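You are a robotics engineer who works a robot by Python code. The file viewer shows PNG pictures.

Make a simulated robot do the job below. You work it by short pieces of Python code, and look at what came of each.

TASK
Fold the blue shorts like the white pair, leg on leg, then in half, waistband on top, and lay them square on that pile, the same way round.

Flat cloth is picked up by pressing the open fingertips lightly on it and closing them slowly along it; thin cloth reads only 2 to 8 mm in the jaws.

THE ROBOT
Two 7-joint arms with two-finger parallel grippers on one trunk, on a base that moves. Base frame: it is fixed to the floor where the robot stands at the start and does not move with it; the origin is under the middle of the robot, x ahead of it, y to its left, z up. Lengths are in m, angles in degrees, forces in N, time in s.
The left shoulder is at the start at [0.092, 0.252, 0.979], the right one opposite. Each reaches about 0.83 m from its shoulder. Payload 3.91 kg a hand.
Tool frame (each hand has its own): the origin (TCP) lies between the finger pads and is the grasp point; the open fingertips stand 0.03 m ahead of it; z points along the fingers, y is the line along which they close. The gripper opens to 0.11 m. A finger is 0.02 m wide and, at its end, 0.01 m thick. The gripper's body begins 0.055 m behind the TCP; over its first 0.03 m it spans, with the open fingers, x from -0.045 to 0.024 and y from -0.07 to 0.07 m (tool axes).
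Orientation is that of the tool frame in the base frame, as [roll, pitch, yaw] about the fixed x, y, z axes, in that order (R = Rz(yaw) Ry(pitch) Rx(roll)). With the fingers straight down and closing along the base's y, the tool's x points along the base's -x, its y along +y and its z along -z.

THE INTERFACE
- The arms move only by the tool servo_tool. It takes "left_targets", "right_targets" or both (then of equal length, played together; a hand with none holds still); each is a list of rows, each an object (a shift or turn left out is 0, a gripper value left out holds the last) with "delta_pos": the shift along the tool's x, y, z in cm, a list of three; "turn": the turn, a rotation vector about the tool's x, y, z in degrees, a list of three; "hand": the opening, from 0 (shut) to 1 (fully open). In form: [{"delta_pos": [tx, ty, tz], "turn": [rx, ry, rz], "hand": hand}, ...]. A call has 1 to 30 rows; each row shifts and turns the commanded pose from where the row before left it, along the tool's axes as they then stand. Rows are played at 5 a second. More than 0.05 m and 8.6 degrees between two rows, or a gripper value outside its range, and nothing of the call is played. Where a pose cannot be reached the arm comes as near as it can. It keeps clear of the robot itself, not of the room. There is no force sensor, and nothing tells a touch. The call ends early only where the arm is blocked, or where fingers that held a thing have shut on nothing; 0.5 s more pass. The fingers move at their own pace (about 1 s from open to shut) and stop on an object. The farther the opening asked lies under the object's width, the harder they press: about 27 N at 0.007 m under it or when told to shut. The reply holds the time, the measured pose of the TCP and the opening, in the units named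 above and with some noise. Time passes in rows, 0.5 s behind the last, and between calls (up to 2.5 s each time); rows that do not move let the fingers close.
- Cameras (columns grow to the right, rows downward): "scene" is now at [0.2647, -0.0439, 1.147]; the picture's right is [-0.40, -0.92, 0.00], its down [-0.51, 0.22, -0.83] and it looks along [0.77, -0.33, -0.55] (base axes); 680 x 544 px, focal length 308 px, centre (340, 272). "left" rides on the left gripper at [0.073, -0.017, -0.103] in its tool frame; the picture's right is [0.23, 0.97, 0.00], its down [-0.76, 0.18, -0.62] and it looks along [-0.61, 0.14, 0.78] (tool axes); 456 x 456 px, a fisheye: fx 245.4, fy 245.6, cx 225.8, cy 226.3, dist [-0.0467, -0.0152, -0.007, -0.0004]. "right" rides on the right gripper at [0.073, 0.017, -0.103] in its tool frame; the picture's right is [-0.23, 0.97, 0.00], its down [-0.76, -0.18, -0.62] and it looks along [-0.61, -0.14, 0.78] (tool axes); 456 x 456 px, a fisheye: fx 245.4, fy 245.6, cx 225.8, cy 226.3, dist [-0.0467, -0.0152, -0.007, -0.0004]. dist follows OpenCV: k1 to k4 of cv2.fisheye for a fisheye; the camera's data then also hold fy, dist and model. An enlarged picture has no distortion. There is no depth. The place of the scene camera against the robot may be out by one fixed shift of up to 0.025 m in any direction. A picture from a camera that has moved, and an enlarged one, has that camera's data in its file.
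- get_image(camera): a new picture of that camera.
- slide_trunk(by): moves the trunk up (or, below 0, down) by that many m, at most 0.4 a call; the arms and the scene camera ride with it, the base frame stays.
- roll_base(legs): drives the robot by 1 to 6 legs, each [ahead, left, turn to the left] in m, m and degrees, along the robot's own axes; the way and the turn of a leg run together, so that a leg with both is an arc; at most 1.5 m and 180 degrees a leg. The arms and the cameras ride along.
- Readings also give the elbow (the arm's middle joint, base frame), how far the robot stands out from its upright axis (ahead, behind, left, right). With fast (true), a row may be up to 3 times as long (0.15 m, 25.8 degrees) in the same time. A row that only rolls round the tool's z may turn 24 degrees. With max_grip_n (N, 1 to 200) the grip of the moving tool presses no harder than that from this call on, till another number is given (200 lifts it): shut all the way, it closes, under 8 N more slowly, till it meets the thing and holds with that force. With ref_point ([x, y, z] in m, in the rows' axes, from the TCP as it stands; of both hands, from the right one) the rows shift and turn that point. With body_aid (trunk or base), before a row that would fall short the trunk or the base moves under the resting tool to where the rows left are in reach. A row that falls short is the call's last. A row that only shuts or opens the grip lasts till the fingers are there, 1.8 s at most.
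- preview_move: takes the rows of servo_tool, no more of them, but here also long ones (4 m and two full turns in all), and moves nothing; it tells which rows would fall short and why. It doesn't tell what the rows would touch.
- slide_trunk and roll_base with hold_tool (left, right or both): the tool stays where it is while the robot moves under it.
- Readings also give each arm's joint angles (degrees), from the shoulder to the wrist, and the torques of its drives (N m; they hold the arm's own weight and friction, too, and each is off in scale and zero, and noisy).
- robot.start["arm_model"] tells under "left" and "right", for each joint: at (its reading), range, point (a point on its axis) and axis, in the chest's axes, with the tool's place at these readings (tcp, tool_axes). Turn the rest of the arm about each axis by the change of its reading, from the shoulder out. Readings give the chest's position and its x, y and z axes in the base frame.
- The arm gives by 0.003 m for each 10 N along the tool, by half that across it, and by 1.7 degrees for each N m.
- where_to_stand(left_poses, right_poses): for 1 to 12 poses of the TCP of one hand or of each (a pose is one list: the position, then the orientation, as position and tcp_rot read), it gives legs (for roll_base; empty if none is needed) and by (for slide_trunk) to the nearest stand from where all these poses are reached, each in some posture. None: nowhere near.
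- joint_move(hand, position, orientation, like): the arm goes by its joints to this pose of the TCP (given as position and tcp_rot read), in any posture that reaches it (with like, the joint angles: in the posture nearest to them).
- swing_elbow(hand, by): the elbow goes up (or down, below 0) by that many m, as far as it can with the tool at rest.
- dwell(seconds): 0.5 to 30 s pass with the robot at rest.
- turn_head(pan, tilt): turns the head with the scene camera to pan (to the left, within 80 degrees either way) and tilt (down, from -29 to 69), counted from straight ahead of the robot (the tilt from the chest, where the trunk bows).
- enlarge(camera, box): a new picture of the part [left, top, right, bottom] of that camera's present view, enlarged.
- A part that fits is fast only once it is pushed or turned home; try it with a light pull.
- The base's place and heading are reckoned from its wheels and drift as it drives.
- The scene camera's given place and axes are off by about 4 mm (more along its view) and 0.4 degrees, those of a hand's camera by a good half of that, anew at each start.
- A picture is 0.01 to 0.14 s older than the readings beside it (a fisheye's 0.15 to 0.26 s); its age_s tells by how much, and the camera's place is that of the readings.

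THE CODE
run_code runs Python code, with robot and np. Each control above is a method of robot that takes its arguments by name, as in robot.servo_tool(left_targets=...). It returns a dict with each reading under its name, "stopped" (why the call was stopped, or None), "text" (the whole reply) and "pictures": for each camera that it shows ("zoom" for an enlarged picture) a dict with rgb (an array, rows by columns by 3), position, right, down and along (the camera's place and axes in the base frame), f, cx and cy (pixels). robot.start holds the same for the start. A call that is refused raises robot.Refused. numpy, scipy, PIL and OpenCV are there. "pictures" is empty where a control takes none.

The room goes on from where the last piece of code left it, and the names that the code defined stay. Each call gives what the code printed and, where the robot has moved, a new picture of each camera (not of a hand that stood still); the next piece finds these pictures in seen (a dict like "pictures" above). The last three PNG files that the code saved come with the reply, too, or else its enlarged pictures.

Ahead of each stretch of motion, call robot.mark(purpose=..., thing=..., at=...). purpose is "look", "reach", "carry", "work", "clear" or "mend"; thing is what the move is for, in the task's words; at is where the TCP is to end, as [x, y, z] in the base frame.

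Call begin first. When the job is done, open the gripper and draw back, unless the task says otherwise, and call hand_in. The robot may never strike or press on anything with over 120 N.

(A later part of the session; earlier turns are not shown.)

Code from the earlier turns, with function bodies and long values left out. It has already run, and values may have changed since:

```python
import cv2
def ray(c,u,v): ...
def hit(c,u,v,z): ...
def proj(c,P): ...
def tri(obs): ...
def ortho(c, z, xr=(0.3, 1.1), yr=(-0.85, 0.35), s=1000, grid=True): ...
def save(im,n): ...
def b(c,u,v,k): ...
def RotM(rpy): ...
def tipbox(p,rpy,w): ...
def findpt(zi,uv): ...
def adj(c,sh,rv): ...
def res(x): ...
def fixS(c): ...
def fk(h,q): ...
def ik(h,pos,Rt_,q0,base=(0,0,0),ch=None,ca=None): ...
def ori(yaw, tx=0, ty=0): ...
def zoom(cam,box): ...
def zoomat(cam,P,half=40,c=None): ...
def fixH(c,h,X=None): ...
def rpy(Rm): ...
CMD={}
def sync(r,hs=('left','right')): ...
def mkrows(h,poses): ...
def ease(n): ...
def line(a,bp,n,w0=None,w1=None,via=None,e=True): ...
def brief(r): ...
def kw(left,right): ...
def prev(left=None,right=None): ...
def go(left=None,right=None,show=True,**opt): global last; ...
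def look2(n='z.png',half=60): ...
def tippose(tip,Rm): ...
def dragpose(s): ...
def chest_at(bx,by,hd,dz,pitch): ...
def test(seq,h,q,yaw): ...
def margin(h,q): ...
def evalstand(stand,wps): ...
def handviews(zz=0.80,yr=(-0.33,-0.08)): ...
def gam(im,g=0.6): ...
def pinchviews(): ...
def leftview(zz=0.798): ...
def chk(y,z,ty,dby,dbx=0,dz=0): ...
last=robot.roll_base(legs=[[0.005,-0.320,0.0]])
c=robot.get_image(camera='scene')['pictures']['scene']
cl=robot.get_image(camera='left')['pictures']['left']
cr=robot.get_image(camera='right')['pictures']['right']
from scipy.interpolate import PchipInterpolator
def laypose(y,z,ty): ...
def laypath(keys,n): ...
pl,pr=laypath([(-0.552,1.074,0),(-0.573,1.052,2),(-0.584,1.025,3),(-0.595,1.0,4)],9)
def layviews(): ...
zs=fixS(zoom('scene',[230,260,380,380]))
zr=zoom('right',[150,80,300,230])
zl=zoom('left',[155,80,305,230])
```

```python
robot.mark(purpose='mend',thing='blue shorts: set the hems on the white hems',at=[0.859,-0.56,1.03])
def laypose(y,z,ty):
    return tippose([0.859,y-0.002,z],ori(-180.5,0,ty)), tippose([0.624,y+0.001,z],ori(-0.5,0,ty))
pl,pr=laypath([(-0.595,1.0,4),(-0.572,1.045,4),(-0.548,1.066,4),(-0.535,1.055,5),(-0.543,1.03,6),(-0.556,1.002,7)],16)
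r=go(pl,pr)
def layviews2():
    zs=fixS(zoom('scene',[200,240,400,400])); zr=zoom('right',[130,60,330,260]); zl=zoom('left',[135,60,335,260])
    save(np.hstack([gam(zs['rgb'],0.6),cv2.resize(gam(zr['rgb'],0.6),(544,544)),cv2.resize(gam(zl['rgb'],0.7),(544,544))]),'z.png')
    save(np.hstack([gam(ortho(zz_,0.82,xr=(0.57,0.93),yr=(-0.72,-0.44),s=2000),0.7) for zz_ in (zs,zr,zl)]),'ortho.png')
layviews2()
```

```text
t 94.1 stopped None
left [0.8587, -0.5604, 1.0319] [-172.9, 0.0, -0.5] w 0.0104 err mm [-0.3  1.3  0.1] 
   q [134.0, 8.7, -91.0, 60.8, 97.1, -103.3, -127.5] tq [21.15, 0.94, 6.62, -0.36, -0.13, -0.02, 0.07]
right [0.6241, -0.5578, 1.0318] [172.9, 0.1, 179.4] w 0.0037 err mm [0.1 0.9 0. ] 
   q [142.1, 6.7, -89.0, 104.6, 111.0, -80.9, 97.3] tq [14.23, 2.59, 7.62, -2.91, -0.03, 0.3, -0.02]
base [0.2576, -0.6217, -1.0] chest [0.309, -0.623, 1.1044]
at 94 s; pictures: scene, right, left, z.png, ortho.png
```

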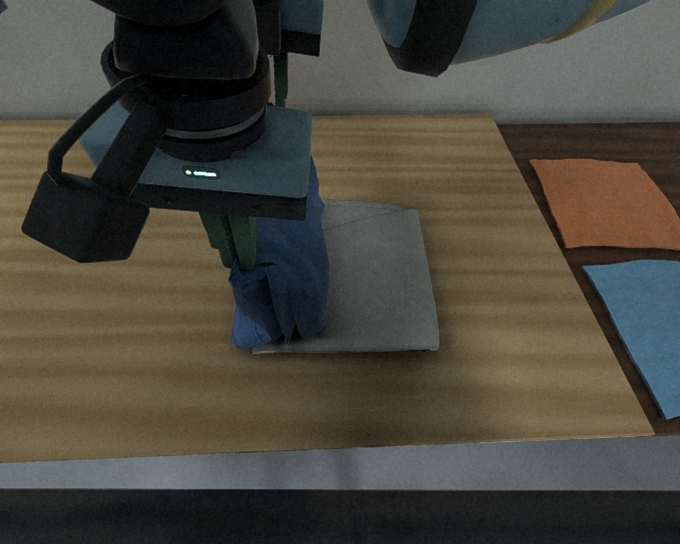

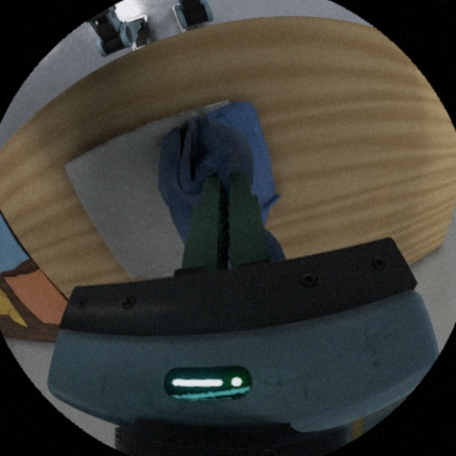

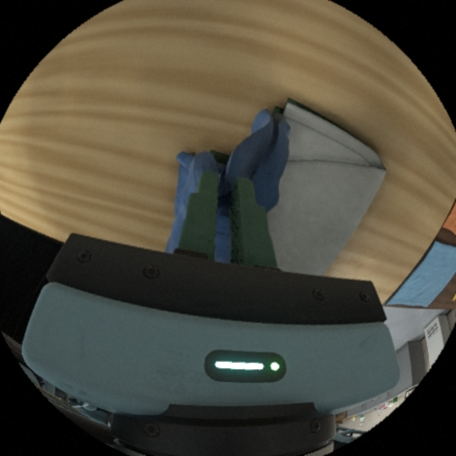

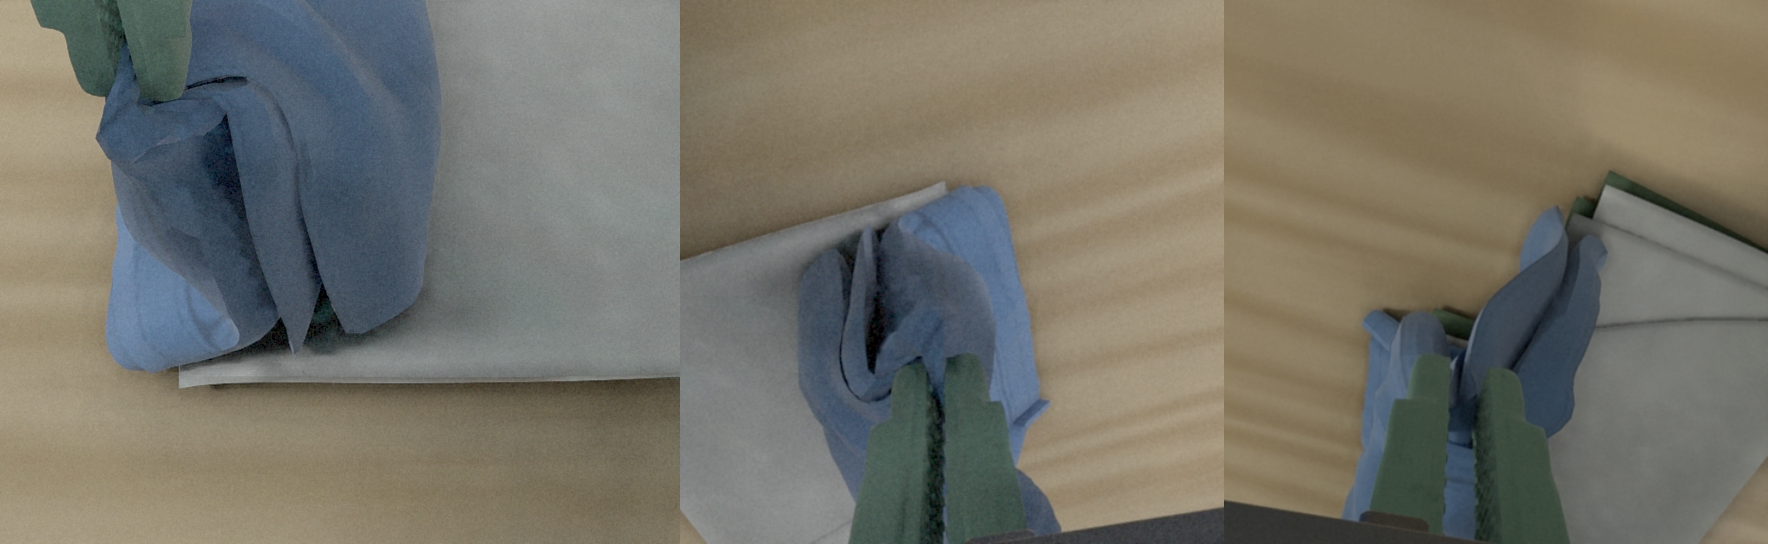

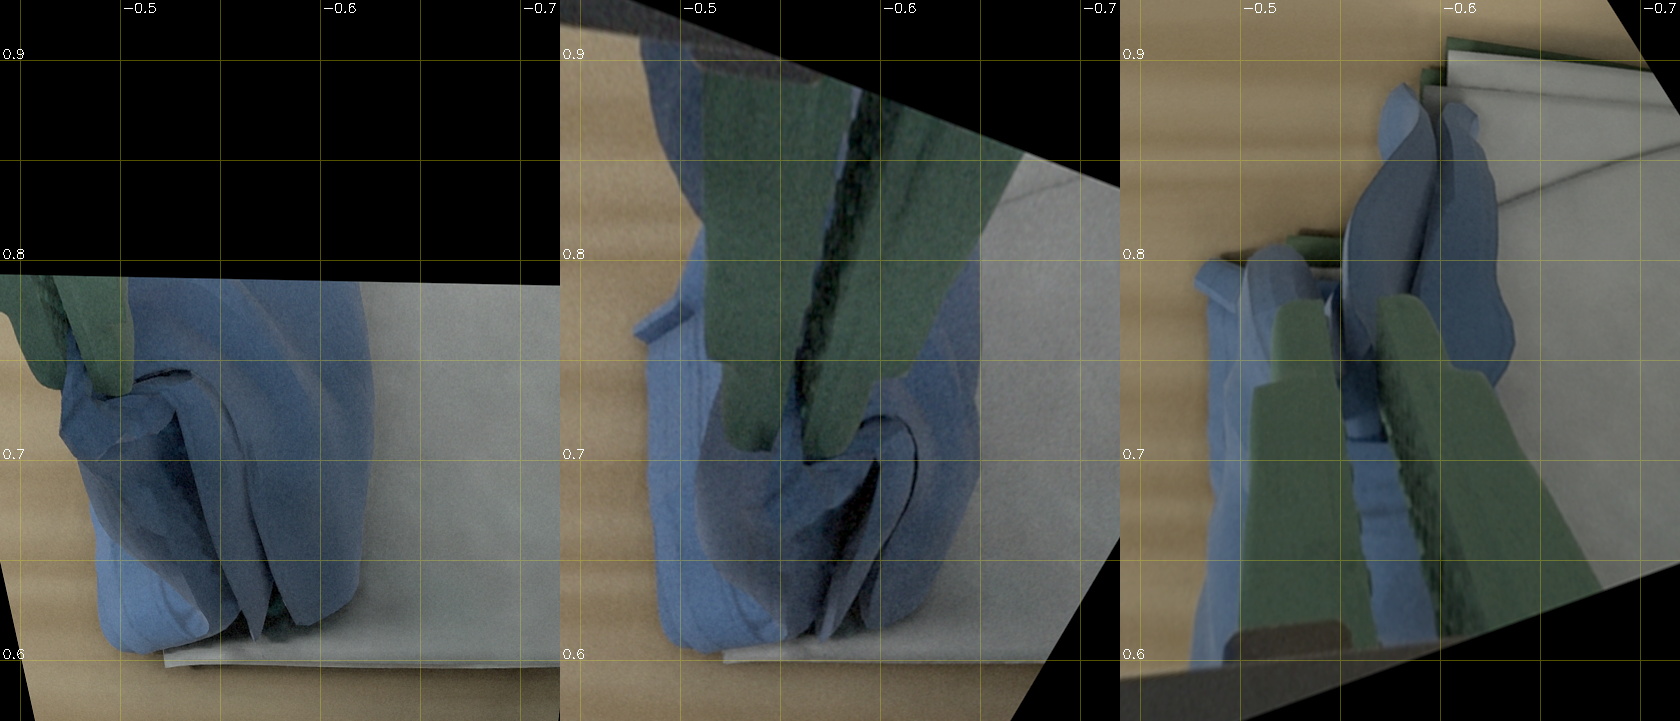

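```python
robot.mark(purpose='carry',thing='blue shorts onto the pile',at=[0.859,-0.79,0.865])
pl,pr=laypath([(-0.556,1.002,7),(-0.60,0.986,8),(-0.64,0.962,9),(-0.668,0.936,10)],11)
pv=robot.preview_move(**kw(pl,pr))['text']; print(pv)
if 'every row' in pv:
    r=go(pl,pr)
    def layviews3():
        zs=fixS(zoom('scene',[200,190,460,398])); zr=zoom('right',[130,60,370,300]); zl=zoom('left',[90,60,330,300])
        save(np.hstack([gam(zs['rgb'],0.6),cv2.resize(gam(zr['rgb'],0.6),(544,544)),cv2.resize(gam(zl['rgb'],0.7),(544,544))]),'z.png')
        save(np.hstack([gam(ortho(zz_,0.825,xr=(0.57,0.93),yr=(-0.84,-0.46),s=1600),0.7) for zz_ in (zs,zr,zl)]),'ortho.png')
    layviews3()
```

```text
left hand would fall short: row 11 (row 11: the arm would meet the robot's body; short by 0.008 m and 0.0 degrees; no clear posture reaches the last pose from here; it does with the base 0.1 m ahead and 0.0 to the left; it does with the tool turned by [0.0, -15.0, -3.0] degrees about the base axes; with body_aid the robot looks for a place from which the rows are in reach)
at 94 s; pictures: scene
```

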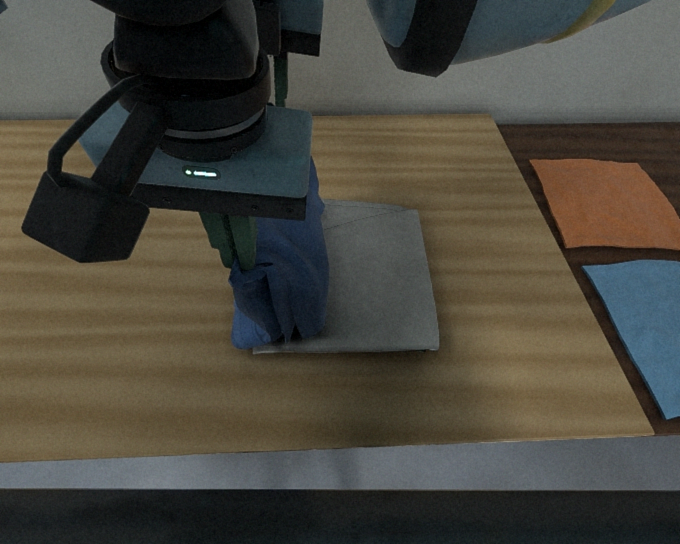

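```python
pl,pr=laypath([(-0.556,1.002,7),(-0.60,0.986,8),(-0.63,0.968,8),(-0.652,0.951,8)],10)
pv=robot.preview_move(**kw(pl,pr))['text']; print(pv)
def layviews3():
    zs=fixS(zoomat('scene',[0.70,-0.65,0.83],115,c=robot.get_image(camera='scene')['pictures']['scene'])); zr=zoom('right',[130,60,370,300]); zl=zoom('left',[90,60,330,300])
    save(np.hstack([gam(zs['rgb'],0.6),cv2.resize(gam(zr['rgb'],0.6),(544,544)),cv2.resize(gam(zl['rgb'],0.7),(544,544))]),'z.png')
    save(np.hstack([gam(ortho(zz_,0.825,xr=(0.57,0.93),yr=(-0.84,-0.46),s=1600),0.7) for zz_ in (zs,zr,zl)]),'ortho.png')
if 'every row' in pv:
    r=go(pl,pr)
    last=robot.roll_base(legs=[[0.012,-0.18,0.0]],hold_tool='both'); print(last['stopped']); sync(last); brief(last)
    layviews3()
```

```text
every row is in reach
t 96.8 stopped None
left [0.8585, -0.657, 0.9803] [-171.9, 0.2, -0.5] w 0.0104 err mm [-0.5  1.2 -0.4] 
   q [129.6, -8.8, -93.7, 42.9, 95.2, -99.8, -128.3] tq [21.45, 0.87, 5.19, -0.8, -0.15, -0.08, 0.0]
right [0.6236, -0.6541, 0.9805] [171.9, 0.1, 179.6] w 0.0037 err mm [-0.4  1.1 -0.2] 
   q [137.7, 24.0, -93.5, 121.4, 104.7, -76.9, 95.7] tq [14.45, 0.24, 6.77, -2.82, 0.11, 0.1, -0.08]
base [0.2576, -0.6217, -1.0] chest [0.3091, -0.6231, 1.1043]
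None
t 101.4 stopped None
left [0.8575, -0.6604, 0.9811] [-171.9, 0.1, -0.7] w 0.0104 err mm [0. 0. 0.] 
   q [130.1, 23.2, -93.4, 76.2, 94.0, -99.3, -127.0] tq [21.35, -0.34, 7.64, -0.17, -0.11, -0.11, 0.13]
right [0.623, -0.6569, 0.9806] [171.9, 0.2, 179.4] w 0.0037 err mm [0. 0. 0.] 
   q [137.4, -7.4, -92.8, 94.0, 105.4, -76.0, 99.7] tq [14.73, 3.65, 7.32, -2.56, 0.04, 0.17, -0.01]
base [0.2608, -0.8049, -0.9] chest [0.316, -0.8043, 1.1063]
at 101 s; pictures: scene, right, left, z.png, ortho.png
```

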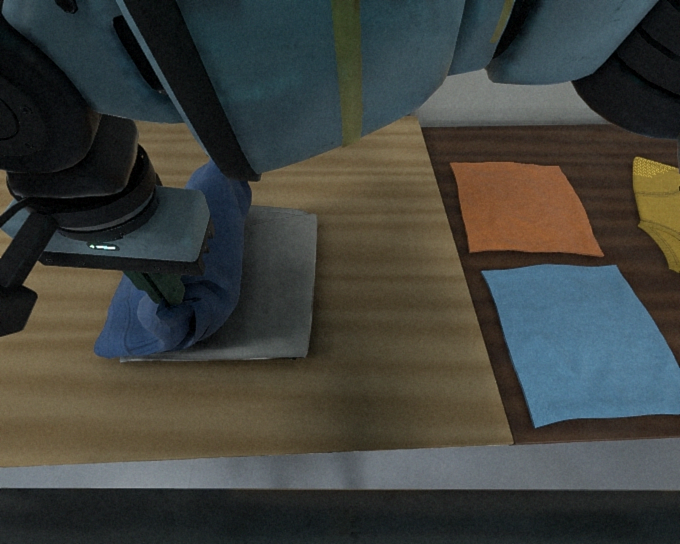

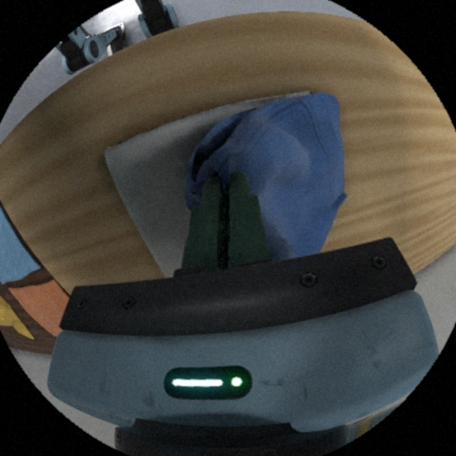

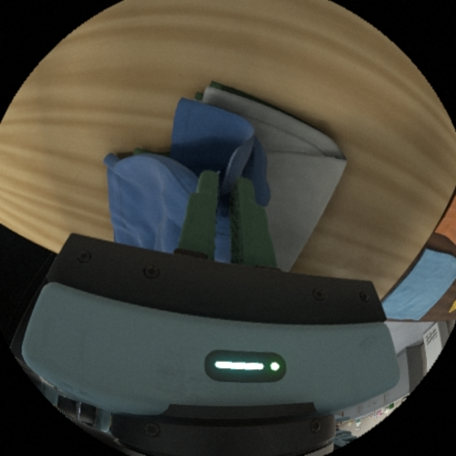

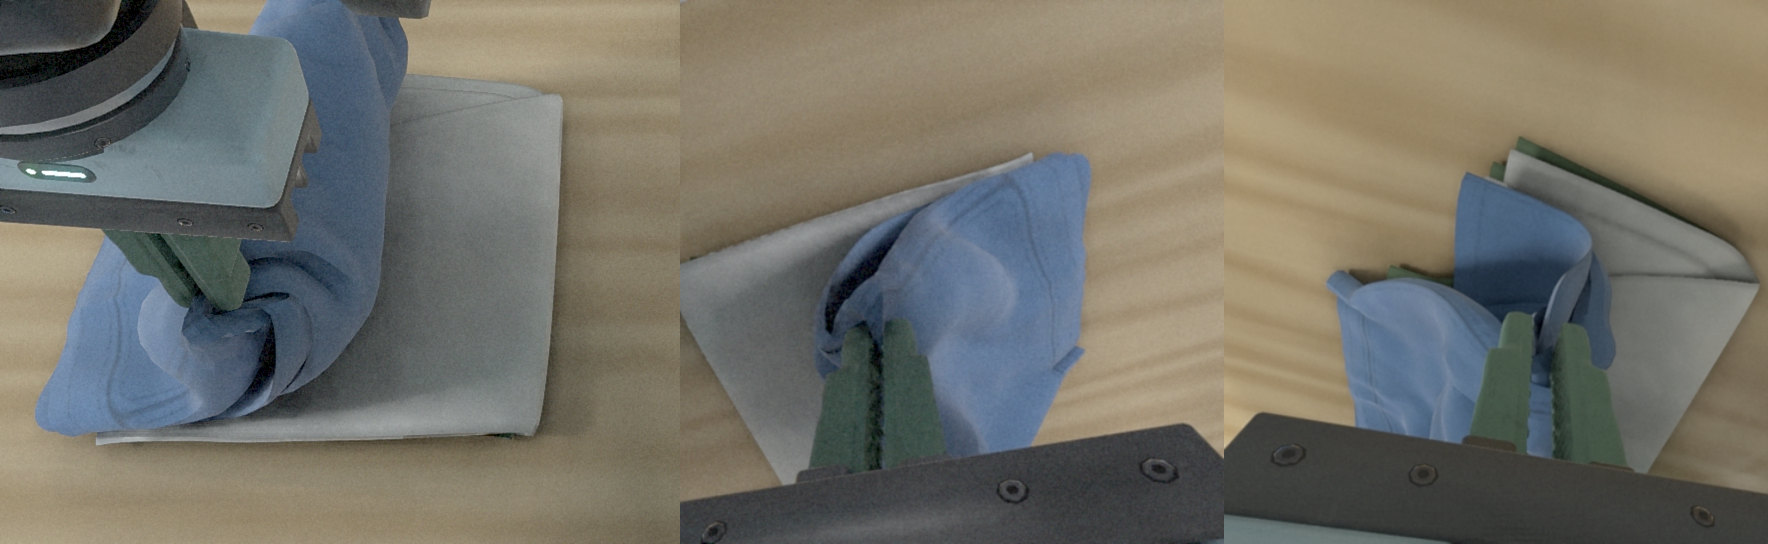

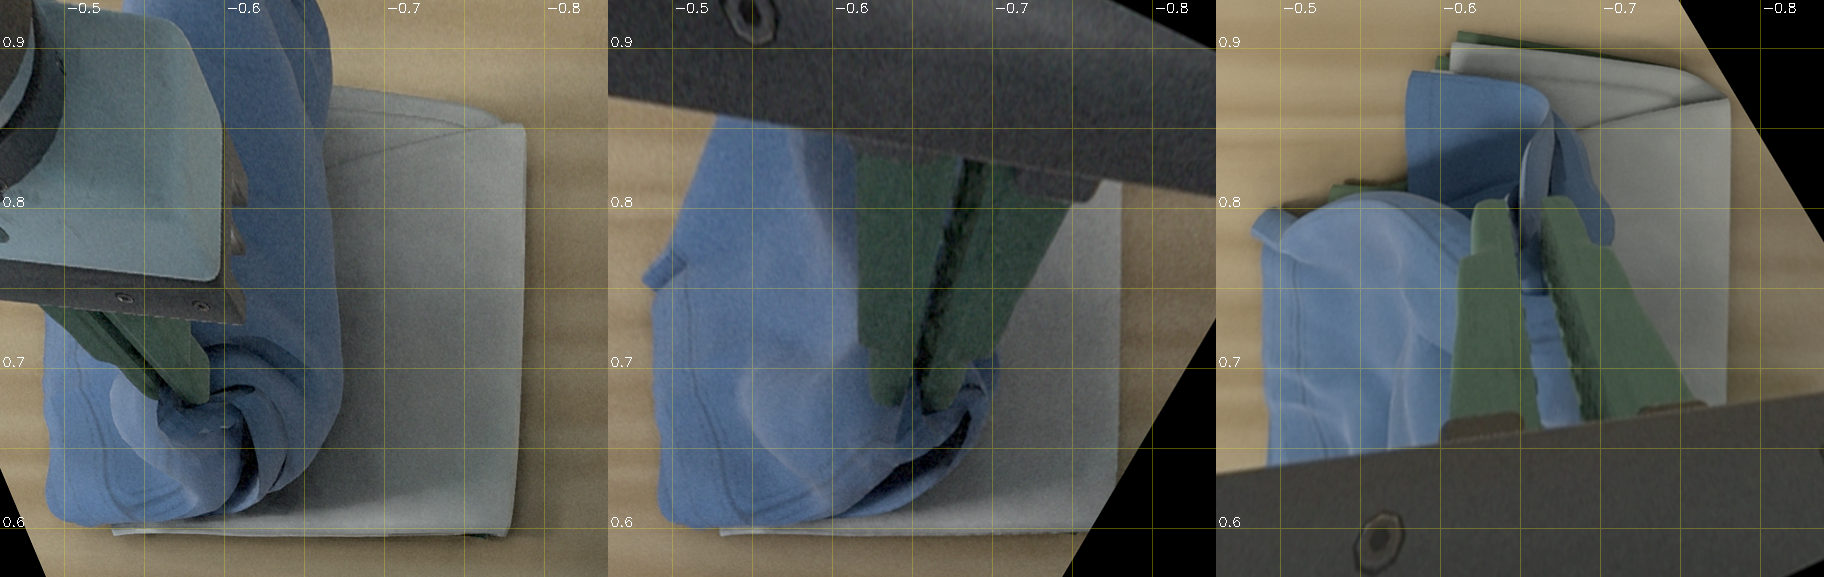

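```python
robot.mark(purpose='carry',thing='blue shorts onto the pile',at=[0.859,-0.78,0.875])
pl,pr=laypath([(-0.655,0.951,8),(-0.70,0.918,12),(-0.74,0.882,17),(-0.768,0.853,22)],13)
pv=robot.preview_move(**kw(pl,pr))['text']; print(pv)
if 'every row' in pv:
    r=go(pl,pr); layviews3()
```

```text
every row is in reach
t 104.5 stopped None
left [0.8593, -0.7816, 0.8803] [-157.9, 0.3, -0.5] w 0.0104 err mm [ 0.3 -0.4 -0.5] 
   q [120.9, -4.4, -100.8, 51.6, 85.4, -100.6, -124.2] tq [21.7, 0.56, 5.84, -0.43, -0.18, -0.1, 0.11]
right [0.6232, -0.7784, 0.8813] [158.1, 0.0, 179.7] w 0.0037 err mm [-0.8 -0.2  0.5] 
   q [125.7, 20.0, -102.7, 122.1, 84.1, -56.6, 102.6] tq [14.59, 0.06, 6.84, -0.58, 0.11, 0.13, -0.05]
base [0.2608, -0.805, -0.9] chest [0.3161, -0.8046, 1.1063]
at 104 s; pictures: scene, right, left, z.png, ortho.png
```

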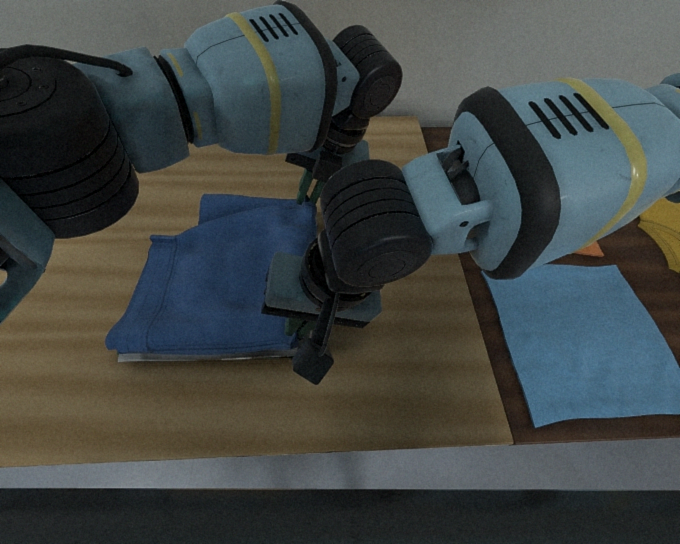

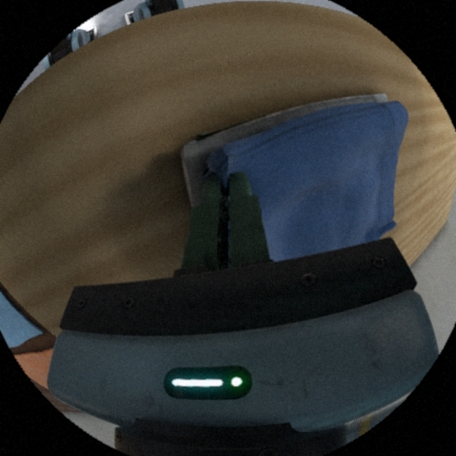

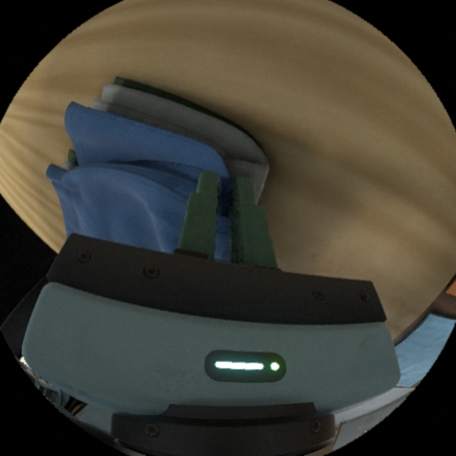

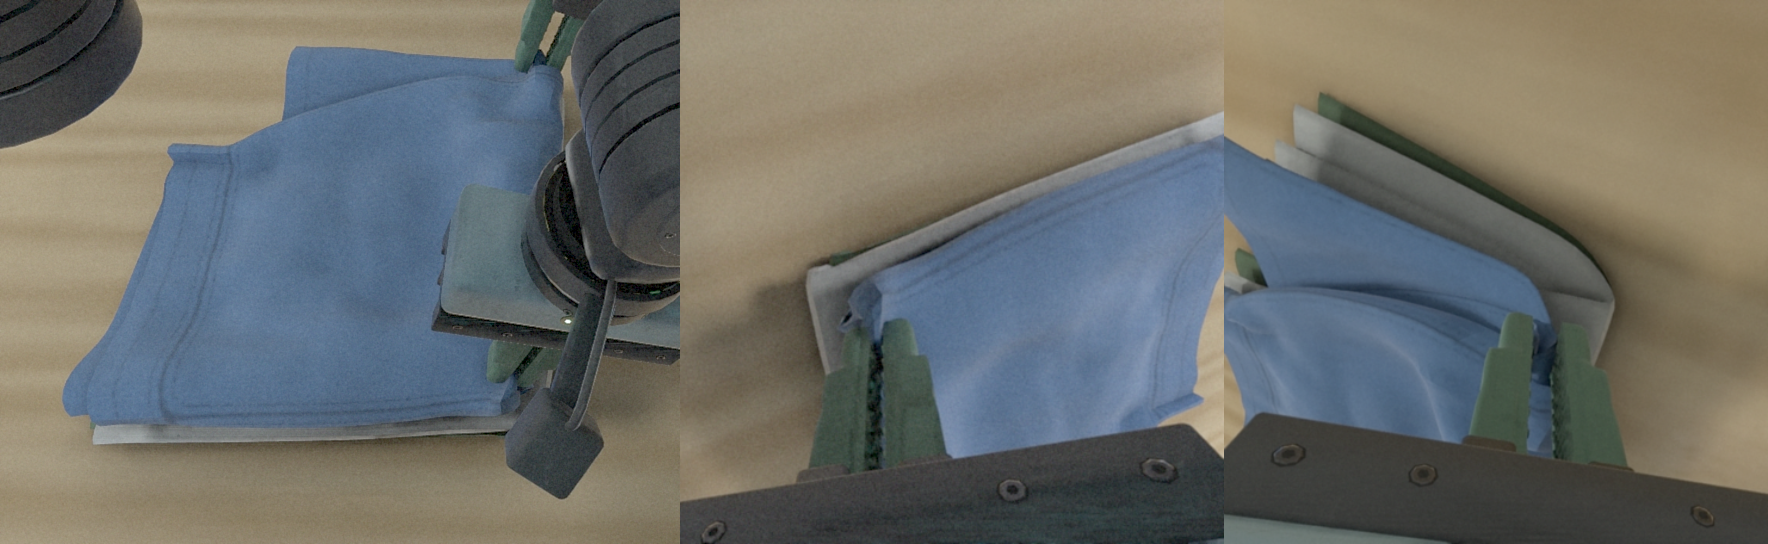

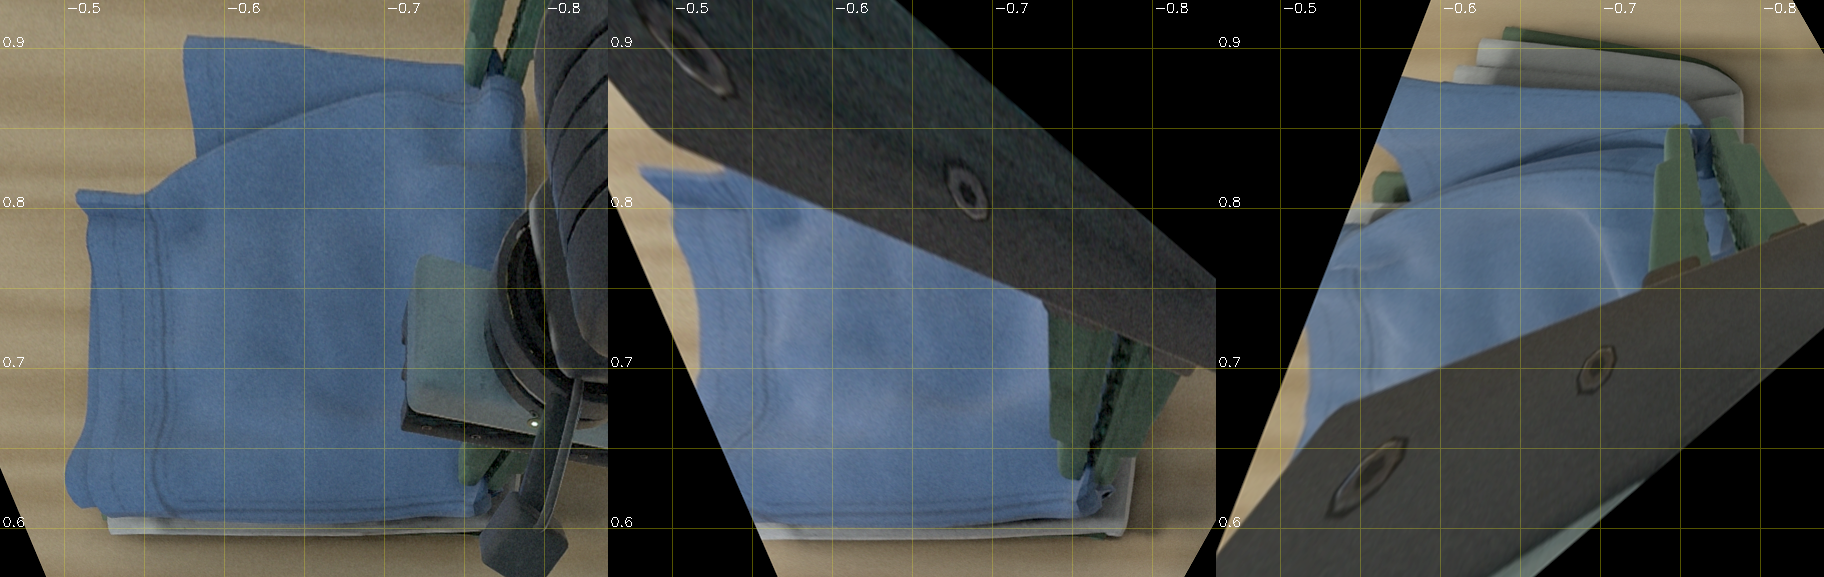

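```python
def laypose(y,z,ty):
    return tippose([0.857,y-0.002,z],ori(-180.5,0,ty)), tippose([0.621,y+0.001,z],ori(-0.5,0,ty))
E=laypose(-0.772,0.846,22); O=laypose(-0.783,0.851,18); U=laypose(-0.785,0.895,10)
r=go(line(CMD['left'],E[0],3),line(CMD['right'],E[1],3),show=False)
robot.mark(purpose='clear',thing='blue shorts',at=[float(v) for v in U[0][0]])
pl=line(E[0],O[0],4,0.016,0.046,e=False)+line(O[0],U[0],5)
pr=line(E[1],O[1],4,0.012,0.044,e=False)+line(O[1],U[1],5)
pv=robot.preview_move(**kw(pl,pr))['text']; print(pv)
if 'every row' in pv:
    r=go(pl,pr); layviews3()
```

```text
every row is in reach
t 107.8 stopped None
left [0.857, -0.7926, 0.9247] [-169.8, 0.2, -0.6] w 0.0459 err mm [ 0.  -0.4  0.2] 
   q [124.1, 1.7, -94.6, 59.1, 90.5, -97.0, -122.5] tq [21.42, 0.33, 6.34, -0.12, 0.0, -0.31, 0.06]
right [0.6209, -0.7894, 0.9245] [169.8, -0.1, 179.6] w 0.044 err mm [-0.1 -0.2 -0. ] 
   q [133.5, 15.6, -99.8, 119.4, 96.6, -68.4, 101.4] tq [14.08, 1.34, 7.11, -1.83, -0.03, 0.25, -0.08]
base [0.2607, -0.805, -0.9] chest [0.3159, -0.8048, 1.1068]
at 108 s; pictures: scene, right, left, z.png, ortho.png
```

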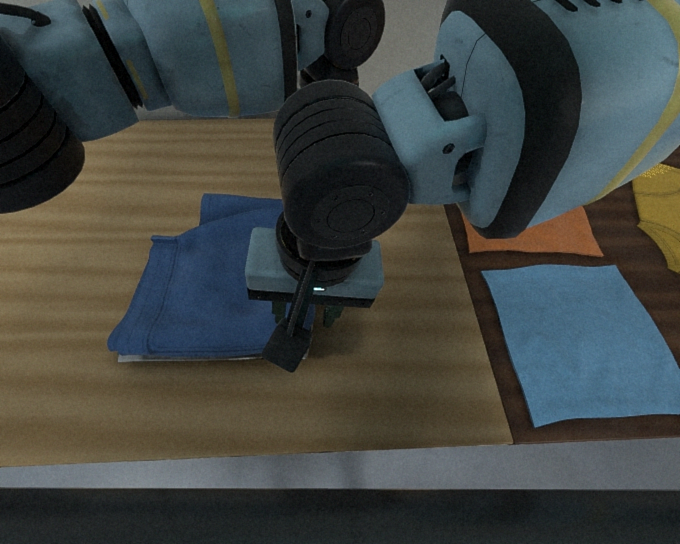

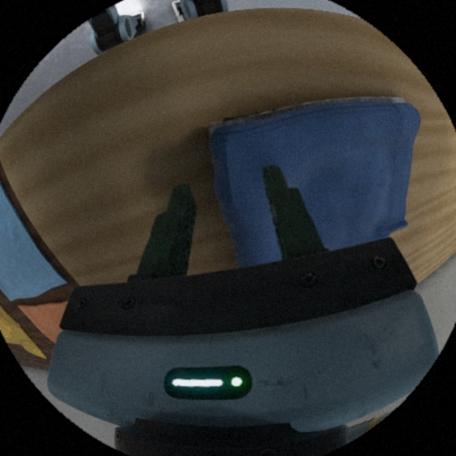

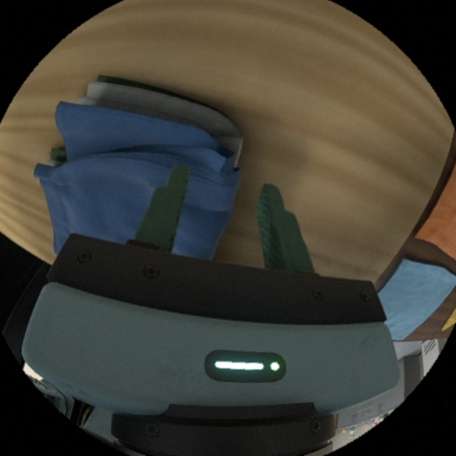

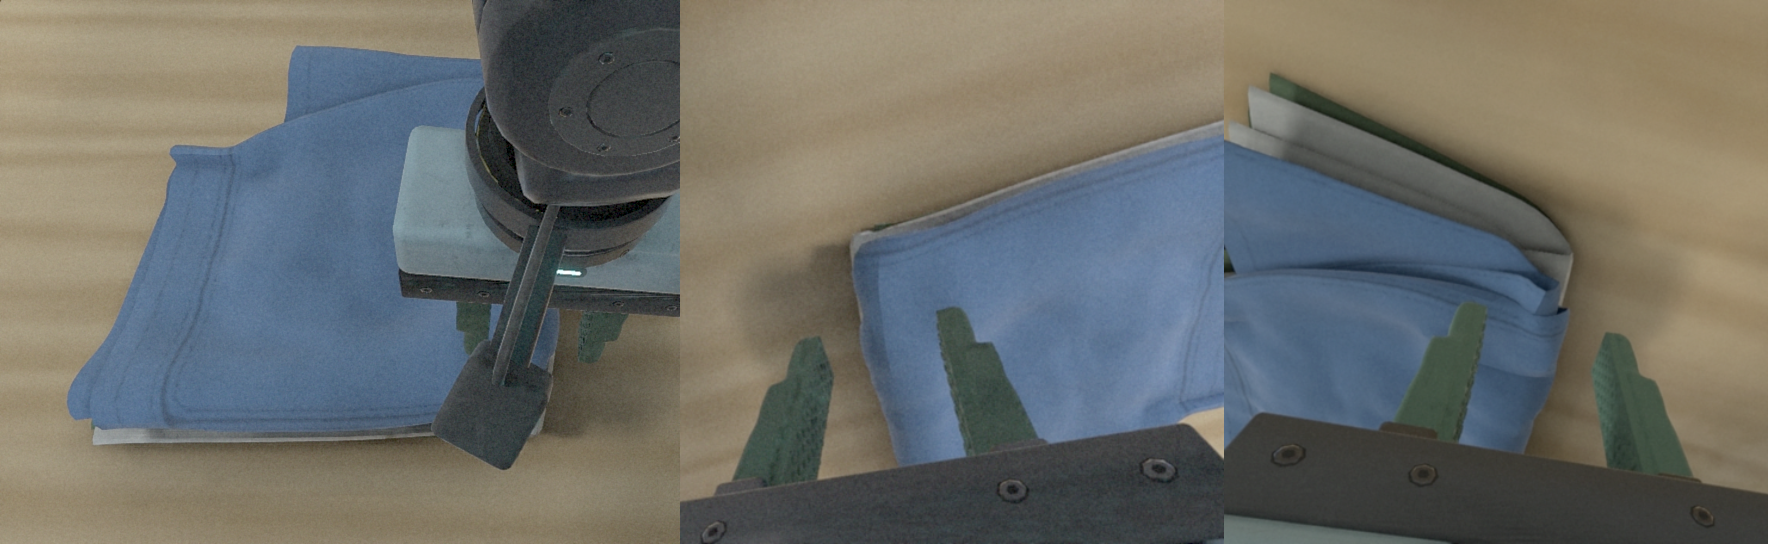

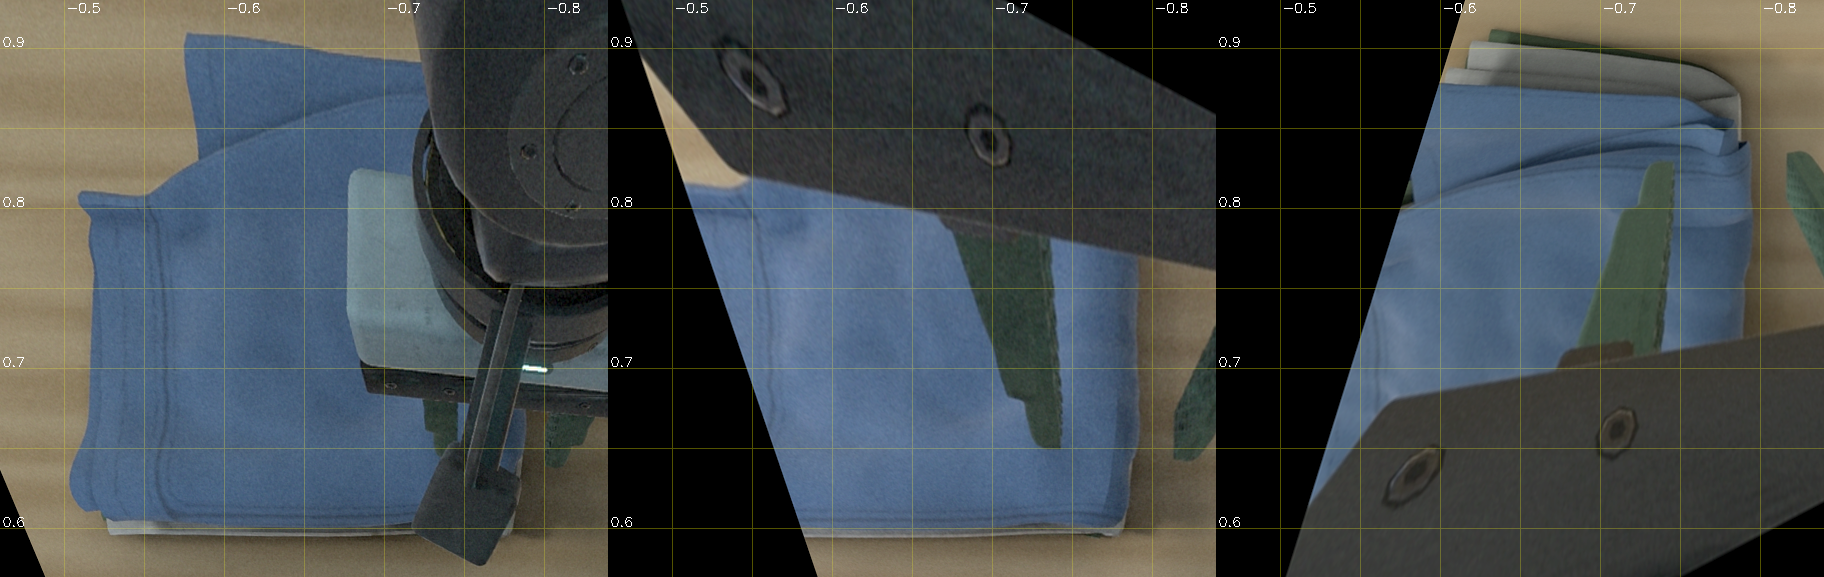

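```python
robot.mark(purpose='clear',thing='blue shorts',at=[0.70,-0.42,1.0])
pl=line(CMD['left'],(np.array([0.70,-0.42,1.0]),ori(-135,0,0)),15,0.046,0.11,via=[0.84,-0.68,1.02])
pr=line(CMD['right'],(np.array([0.62,-1.04,1.02]),ori(20,0,0)),15,0.044,0.11,via=[0.62,-0.86,1.01])
pv=robot.preview_move(**kw(pl,pr))['text']; print(pv)
if 'every row' in pv:
    r=go(pl,pr)
    zs=fixS(zoom('scene',[80,165,360,389])); save(gam(zs['rgb'],0.7),'z.png')
    save(gam(ortho(zs,0.838,xr=(0.55,0.95),yr=(-0.85,-0.45),s=1700),0.7),'ortho.png')
```

```text
every row is in reach
t 111.3 stopped None
left [0.7003, -0.4206, 1.0] [-180.0, 0.0, 44.8] w 0.1077 err mm [ 0.3 -0.6  0. ] 
   q [131.6, 75.0, -86.5, 114.7, 99.1, -102.0, -93.1] tq [11.28, -2.89, 7.41, -0.58, 0.0, -0.15, 0.06]
right [0.6202, -1.0401, 1.0202] [179.9, -0.1, -159.9] w 0.1099 err mm [ 0.2 -0.1  0.2] 
   q [145.0, 57.6, -94.2, 132.3, 111.4, -93.6, 53.6] tq [10.8, -3.72, 5.54, -3.14, -0.01, -0.09, -0.02]
base [0.2607, -0.805, -0.9] chest [0.3161, -0.8046, 1.1063]
at 111 s; pictures: scene, right, left, z.png, ortho.png
```

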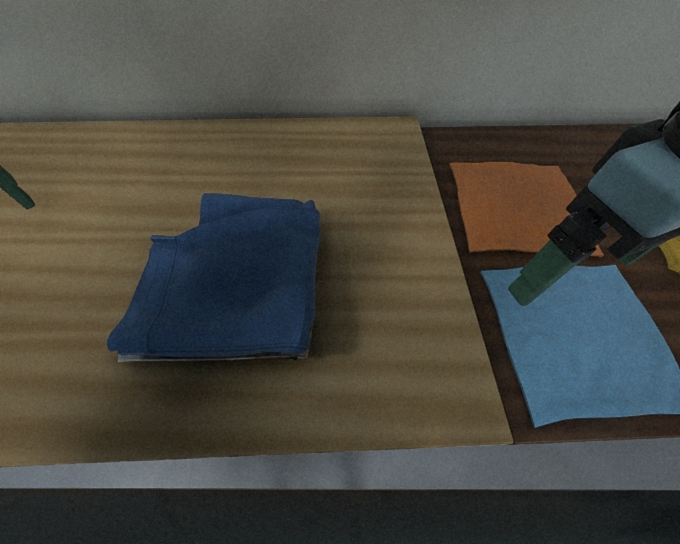

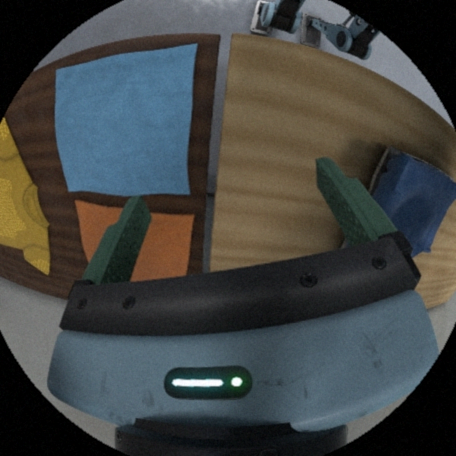

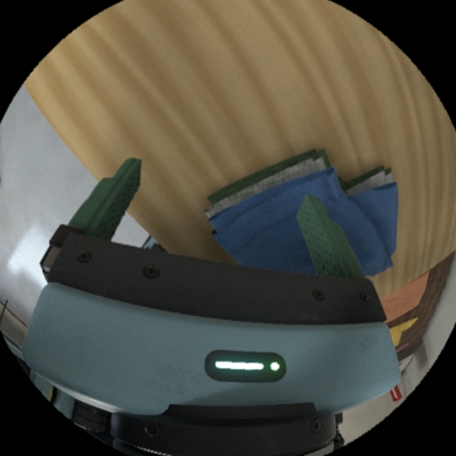

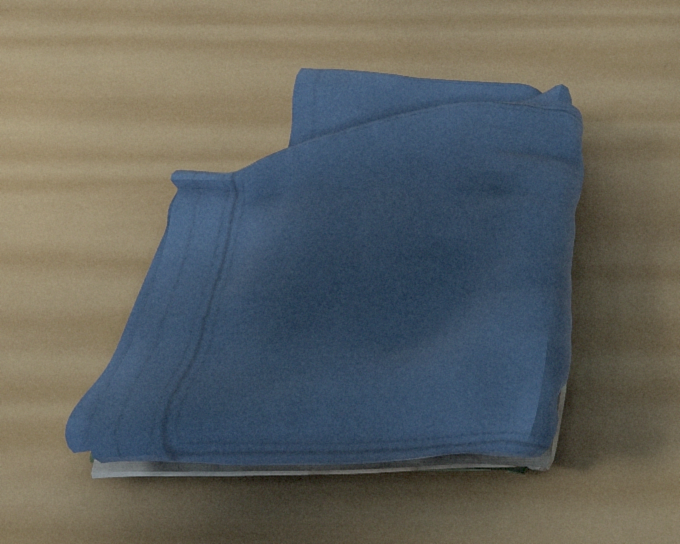

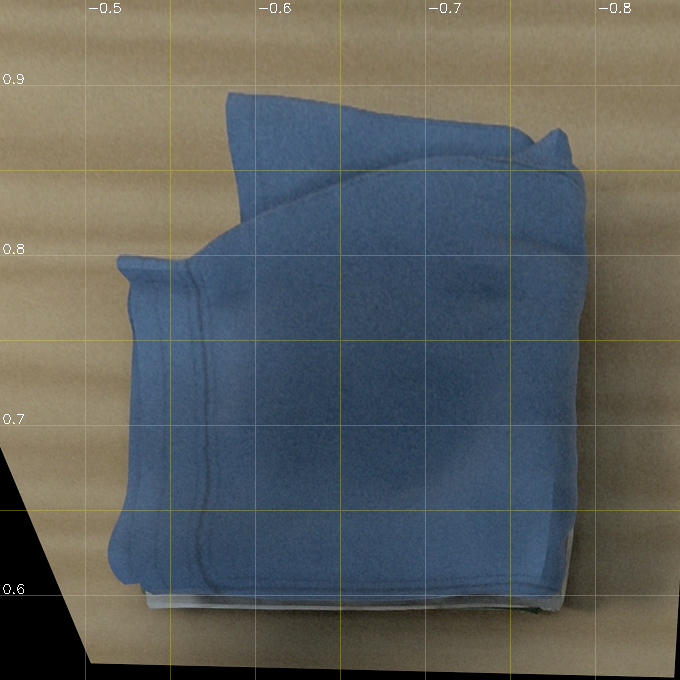

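```python
a=zoom('left',[195,110,345,260]); a2=zoom('left',[310,140,420,280]); b2=zoom('right',[345,135,456,265])
save(np.hstack([cv2.resize(gam(v['rgb'],0.65),(660,660)) for v in (a,a2,b2)]),'z.png')
```

```text
at 111 s; pictures: z.png
```

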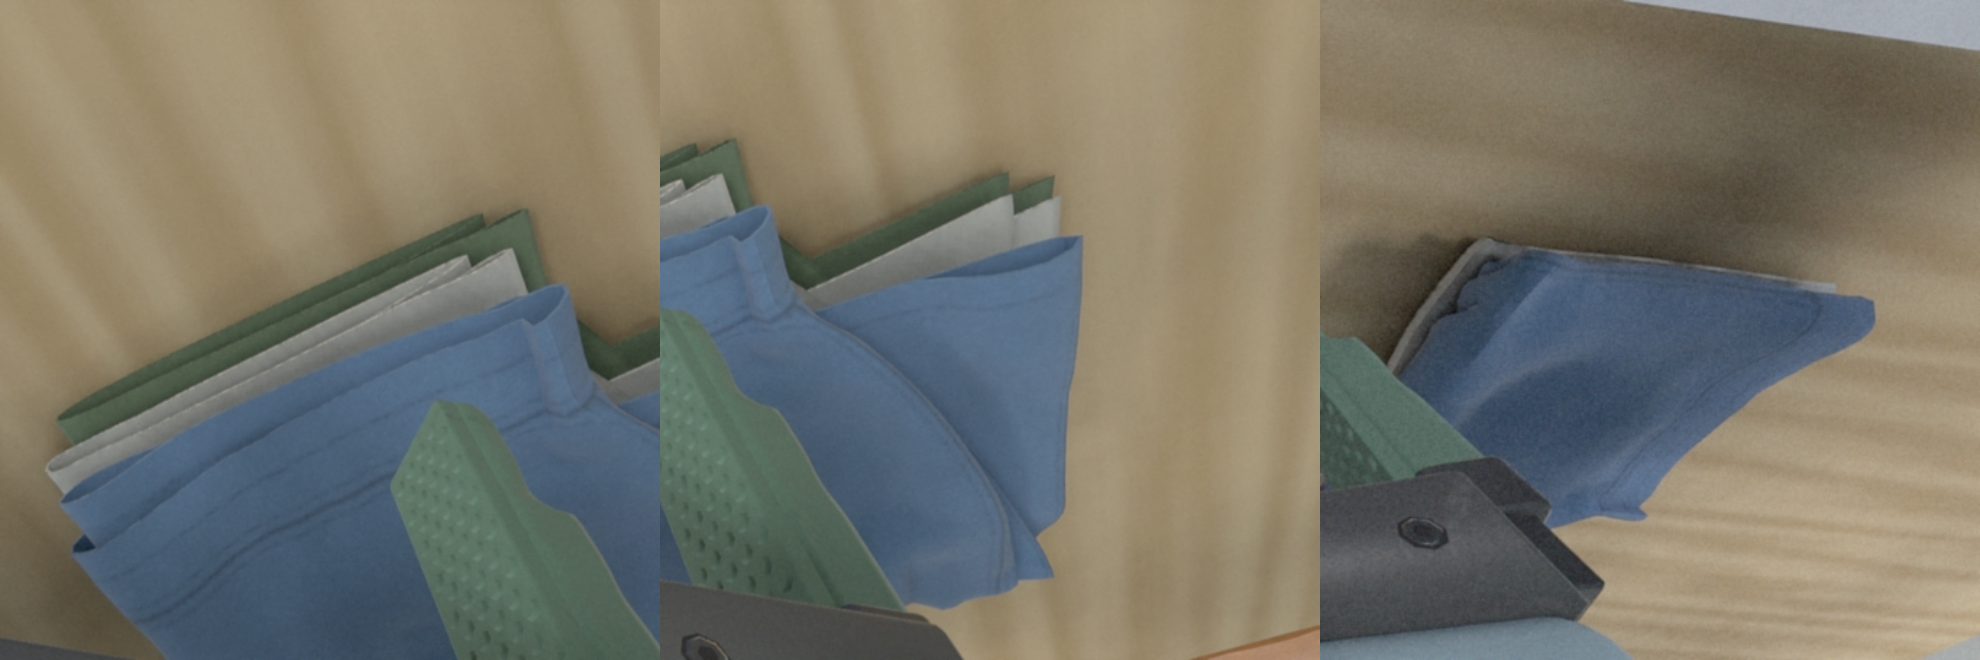

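```python
c1=zoom('left',[200,185,270,255]); c2=zoom('left',[290,140,360,210]); s1=fixS(zoom('scene',[95,315,175,379])); s2=fixS(zoom('scene',[130,215,200,271]))
save(np.hstack([cv2.resize(gam(v['rgb'],0.65),(700,700)) for v in (c1,c2)]),'z.png'); save(np.hstack([gam(v['rgb'],0.55) for v in (s1,s2)]),'z2.png')
k=456/660
print('blue far waist corner',tri([(a,563*k,286*k),(zs,172,174)]))
print('blue hem corner',tri([(a2,(1083-660)*k,237*k),(zs,299,68)]))
print('white near corner',tri([(a,46*k,467*k),(zs,91,477)]))
print('blue near inner',tri([(a,62*k,502*k),(zs,72,448)]))
print('blue near outer',tri([(a,73*k,550*k),(zs,92,456)]))
```

```text
blue far waist corner (array([ 0.79291315, -0.52384949,  0.84457556]), [array([-3. , -0.1]), array([ 0.8, -1.7])])
blue hem corner (array([ 0.88283541, -0.59030969,  0.85030388]), [array([-0.5, -0. ]), array([ 0.1, -0.3])])
white near corner (array([ 0.60308446, -0.515776  ,  0.80681351]), [array([-1.9,  0.1]), array([ 1.8, -1.6])])
blue near inner (array([ 0.6111968 , -0.51825457,  0.83301683]), [array([-1.6,  0.1]), array([ 1.5, -1.3])])
blue near outer (array([ 0.60450794, -0.53564978,  0.83960983]), [array([-2. ,  0.1]), array([ 1.9, -1.7])])
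at 111 s; pictures: z.png, z2.png
```

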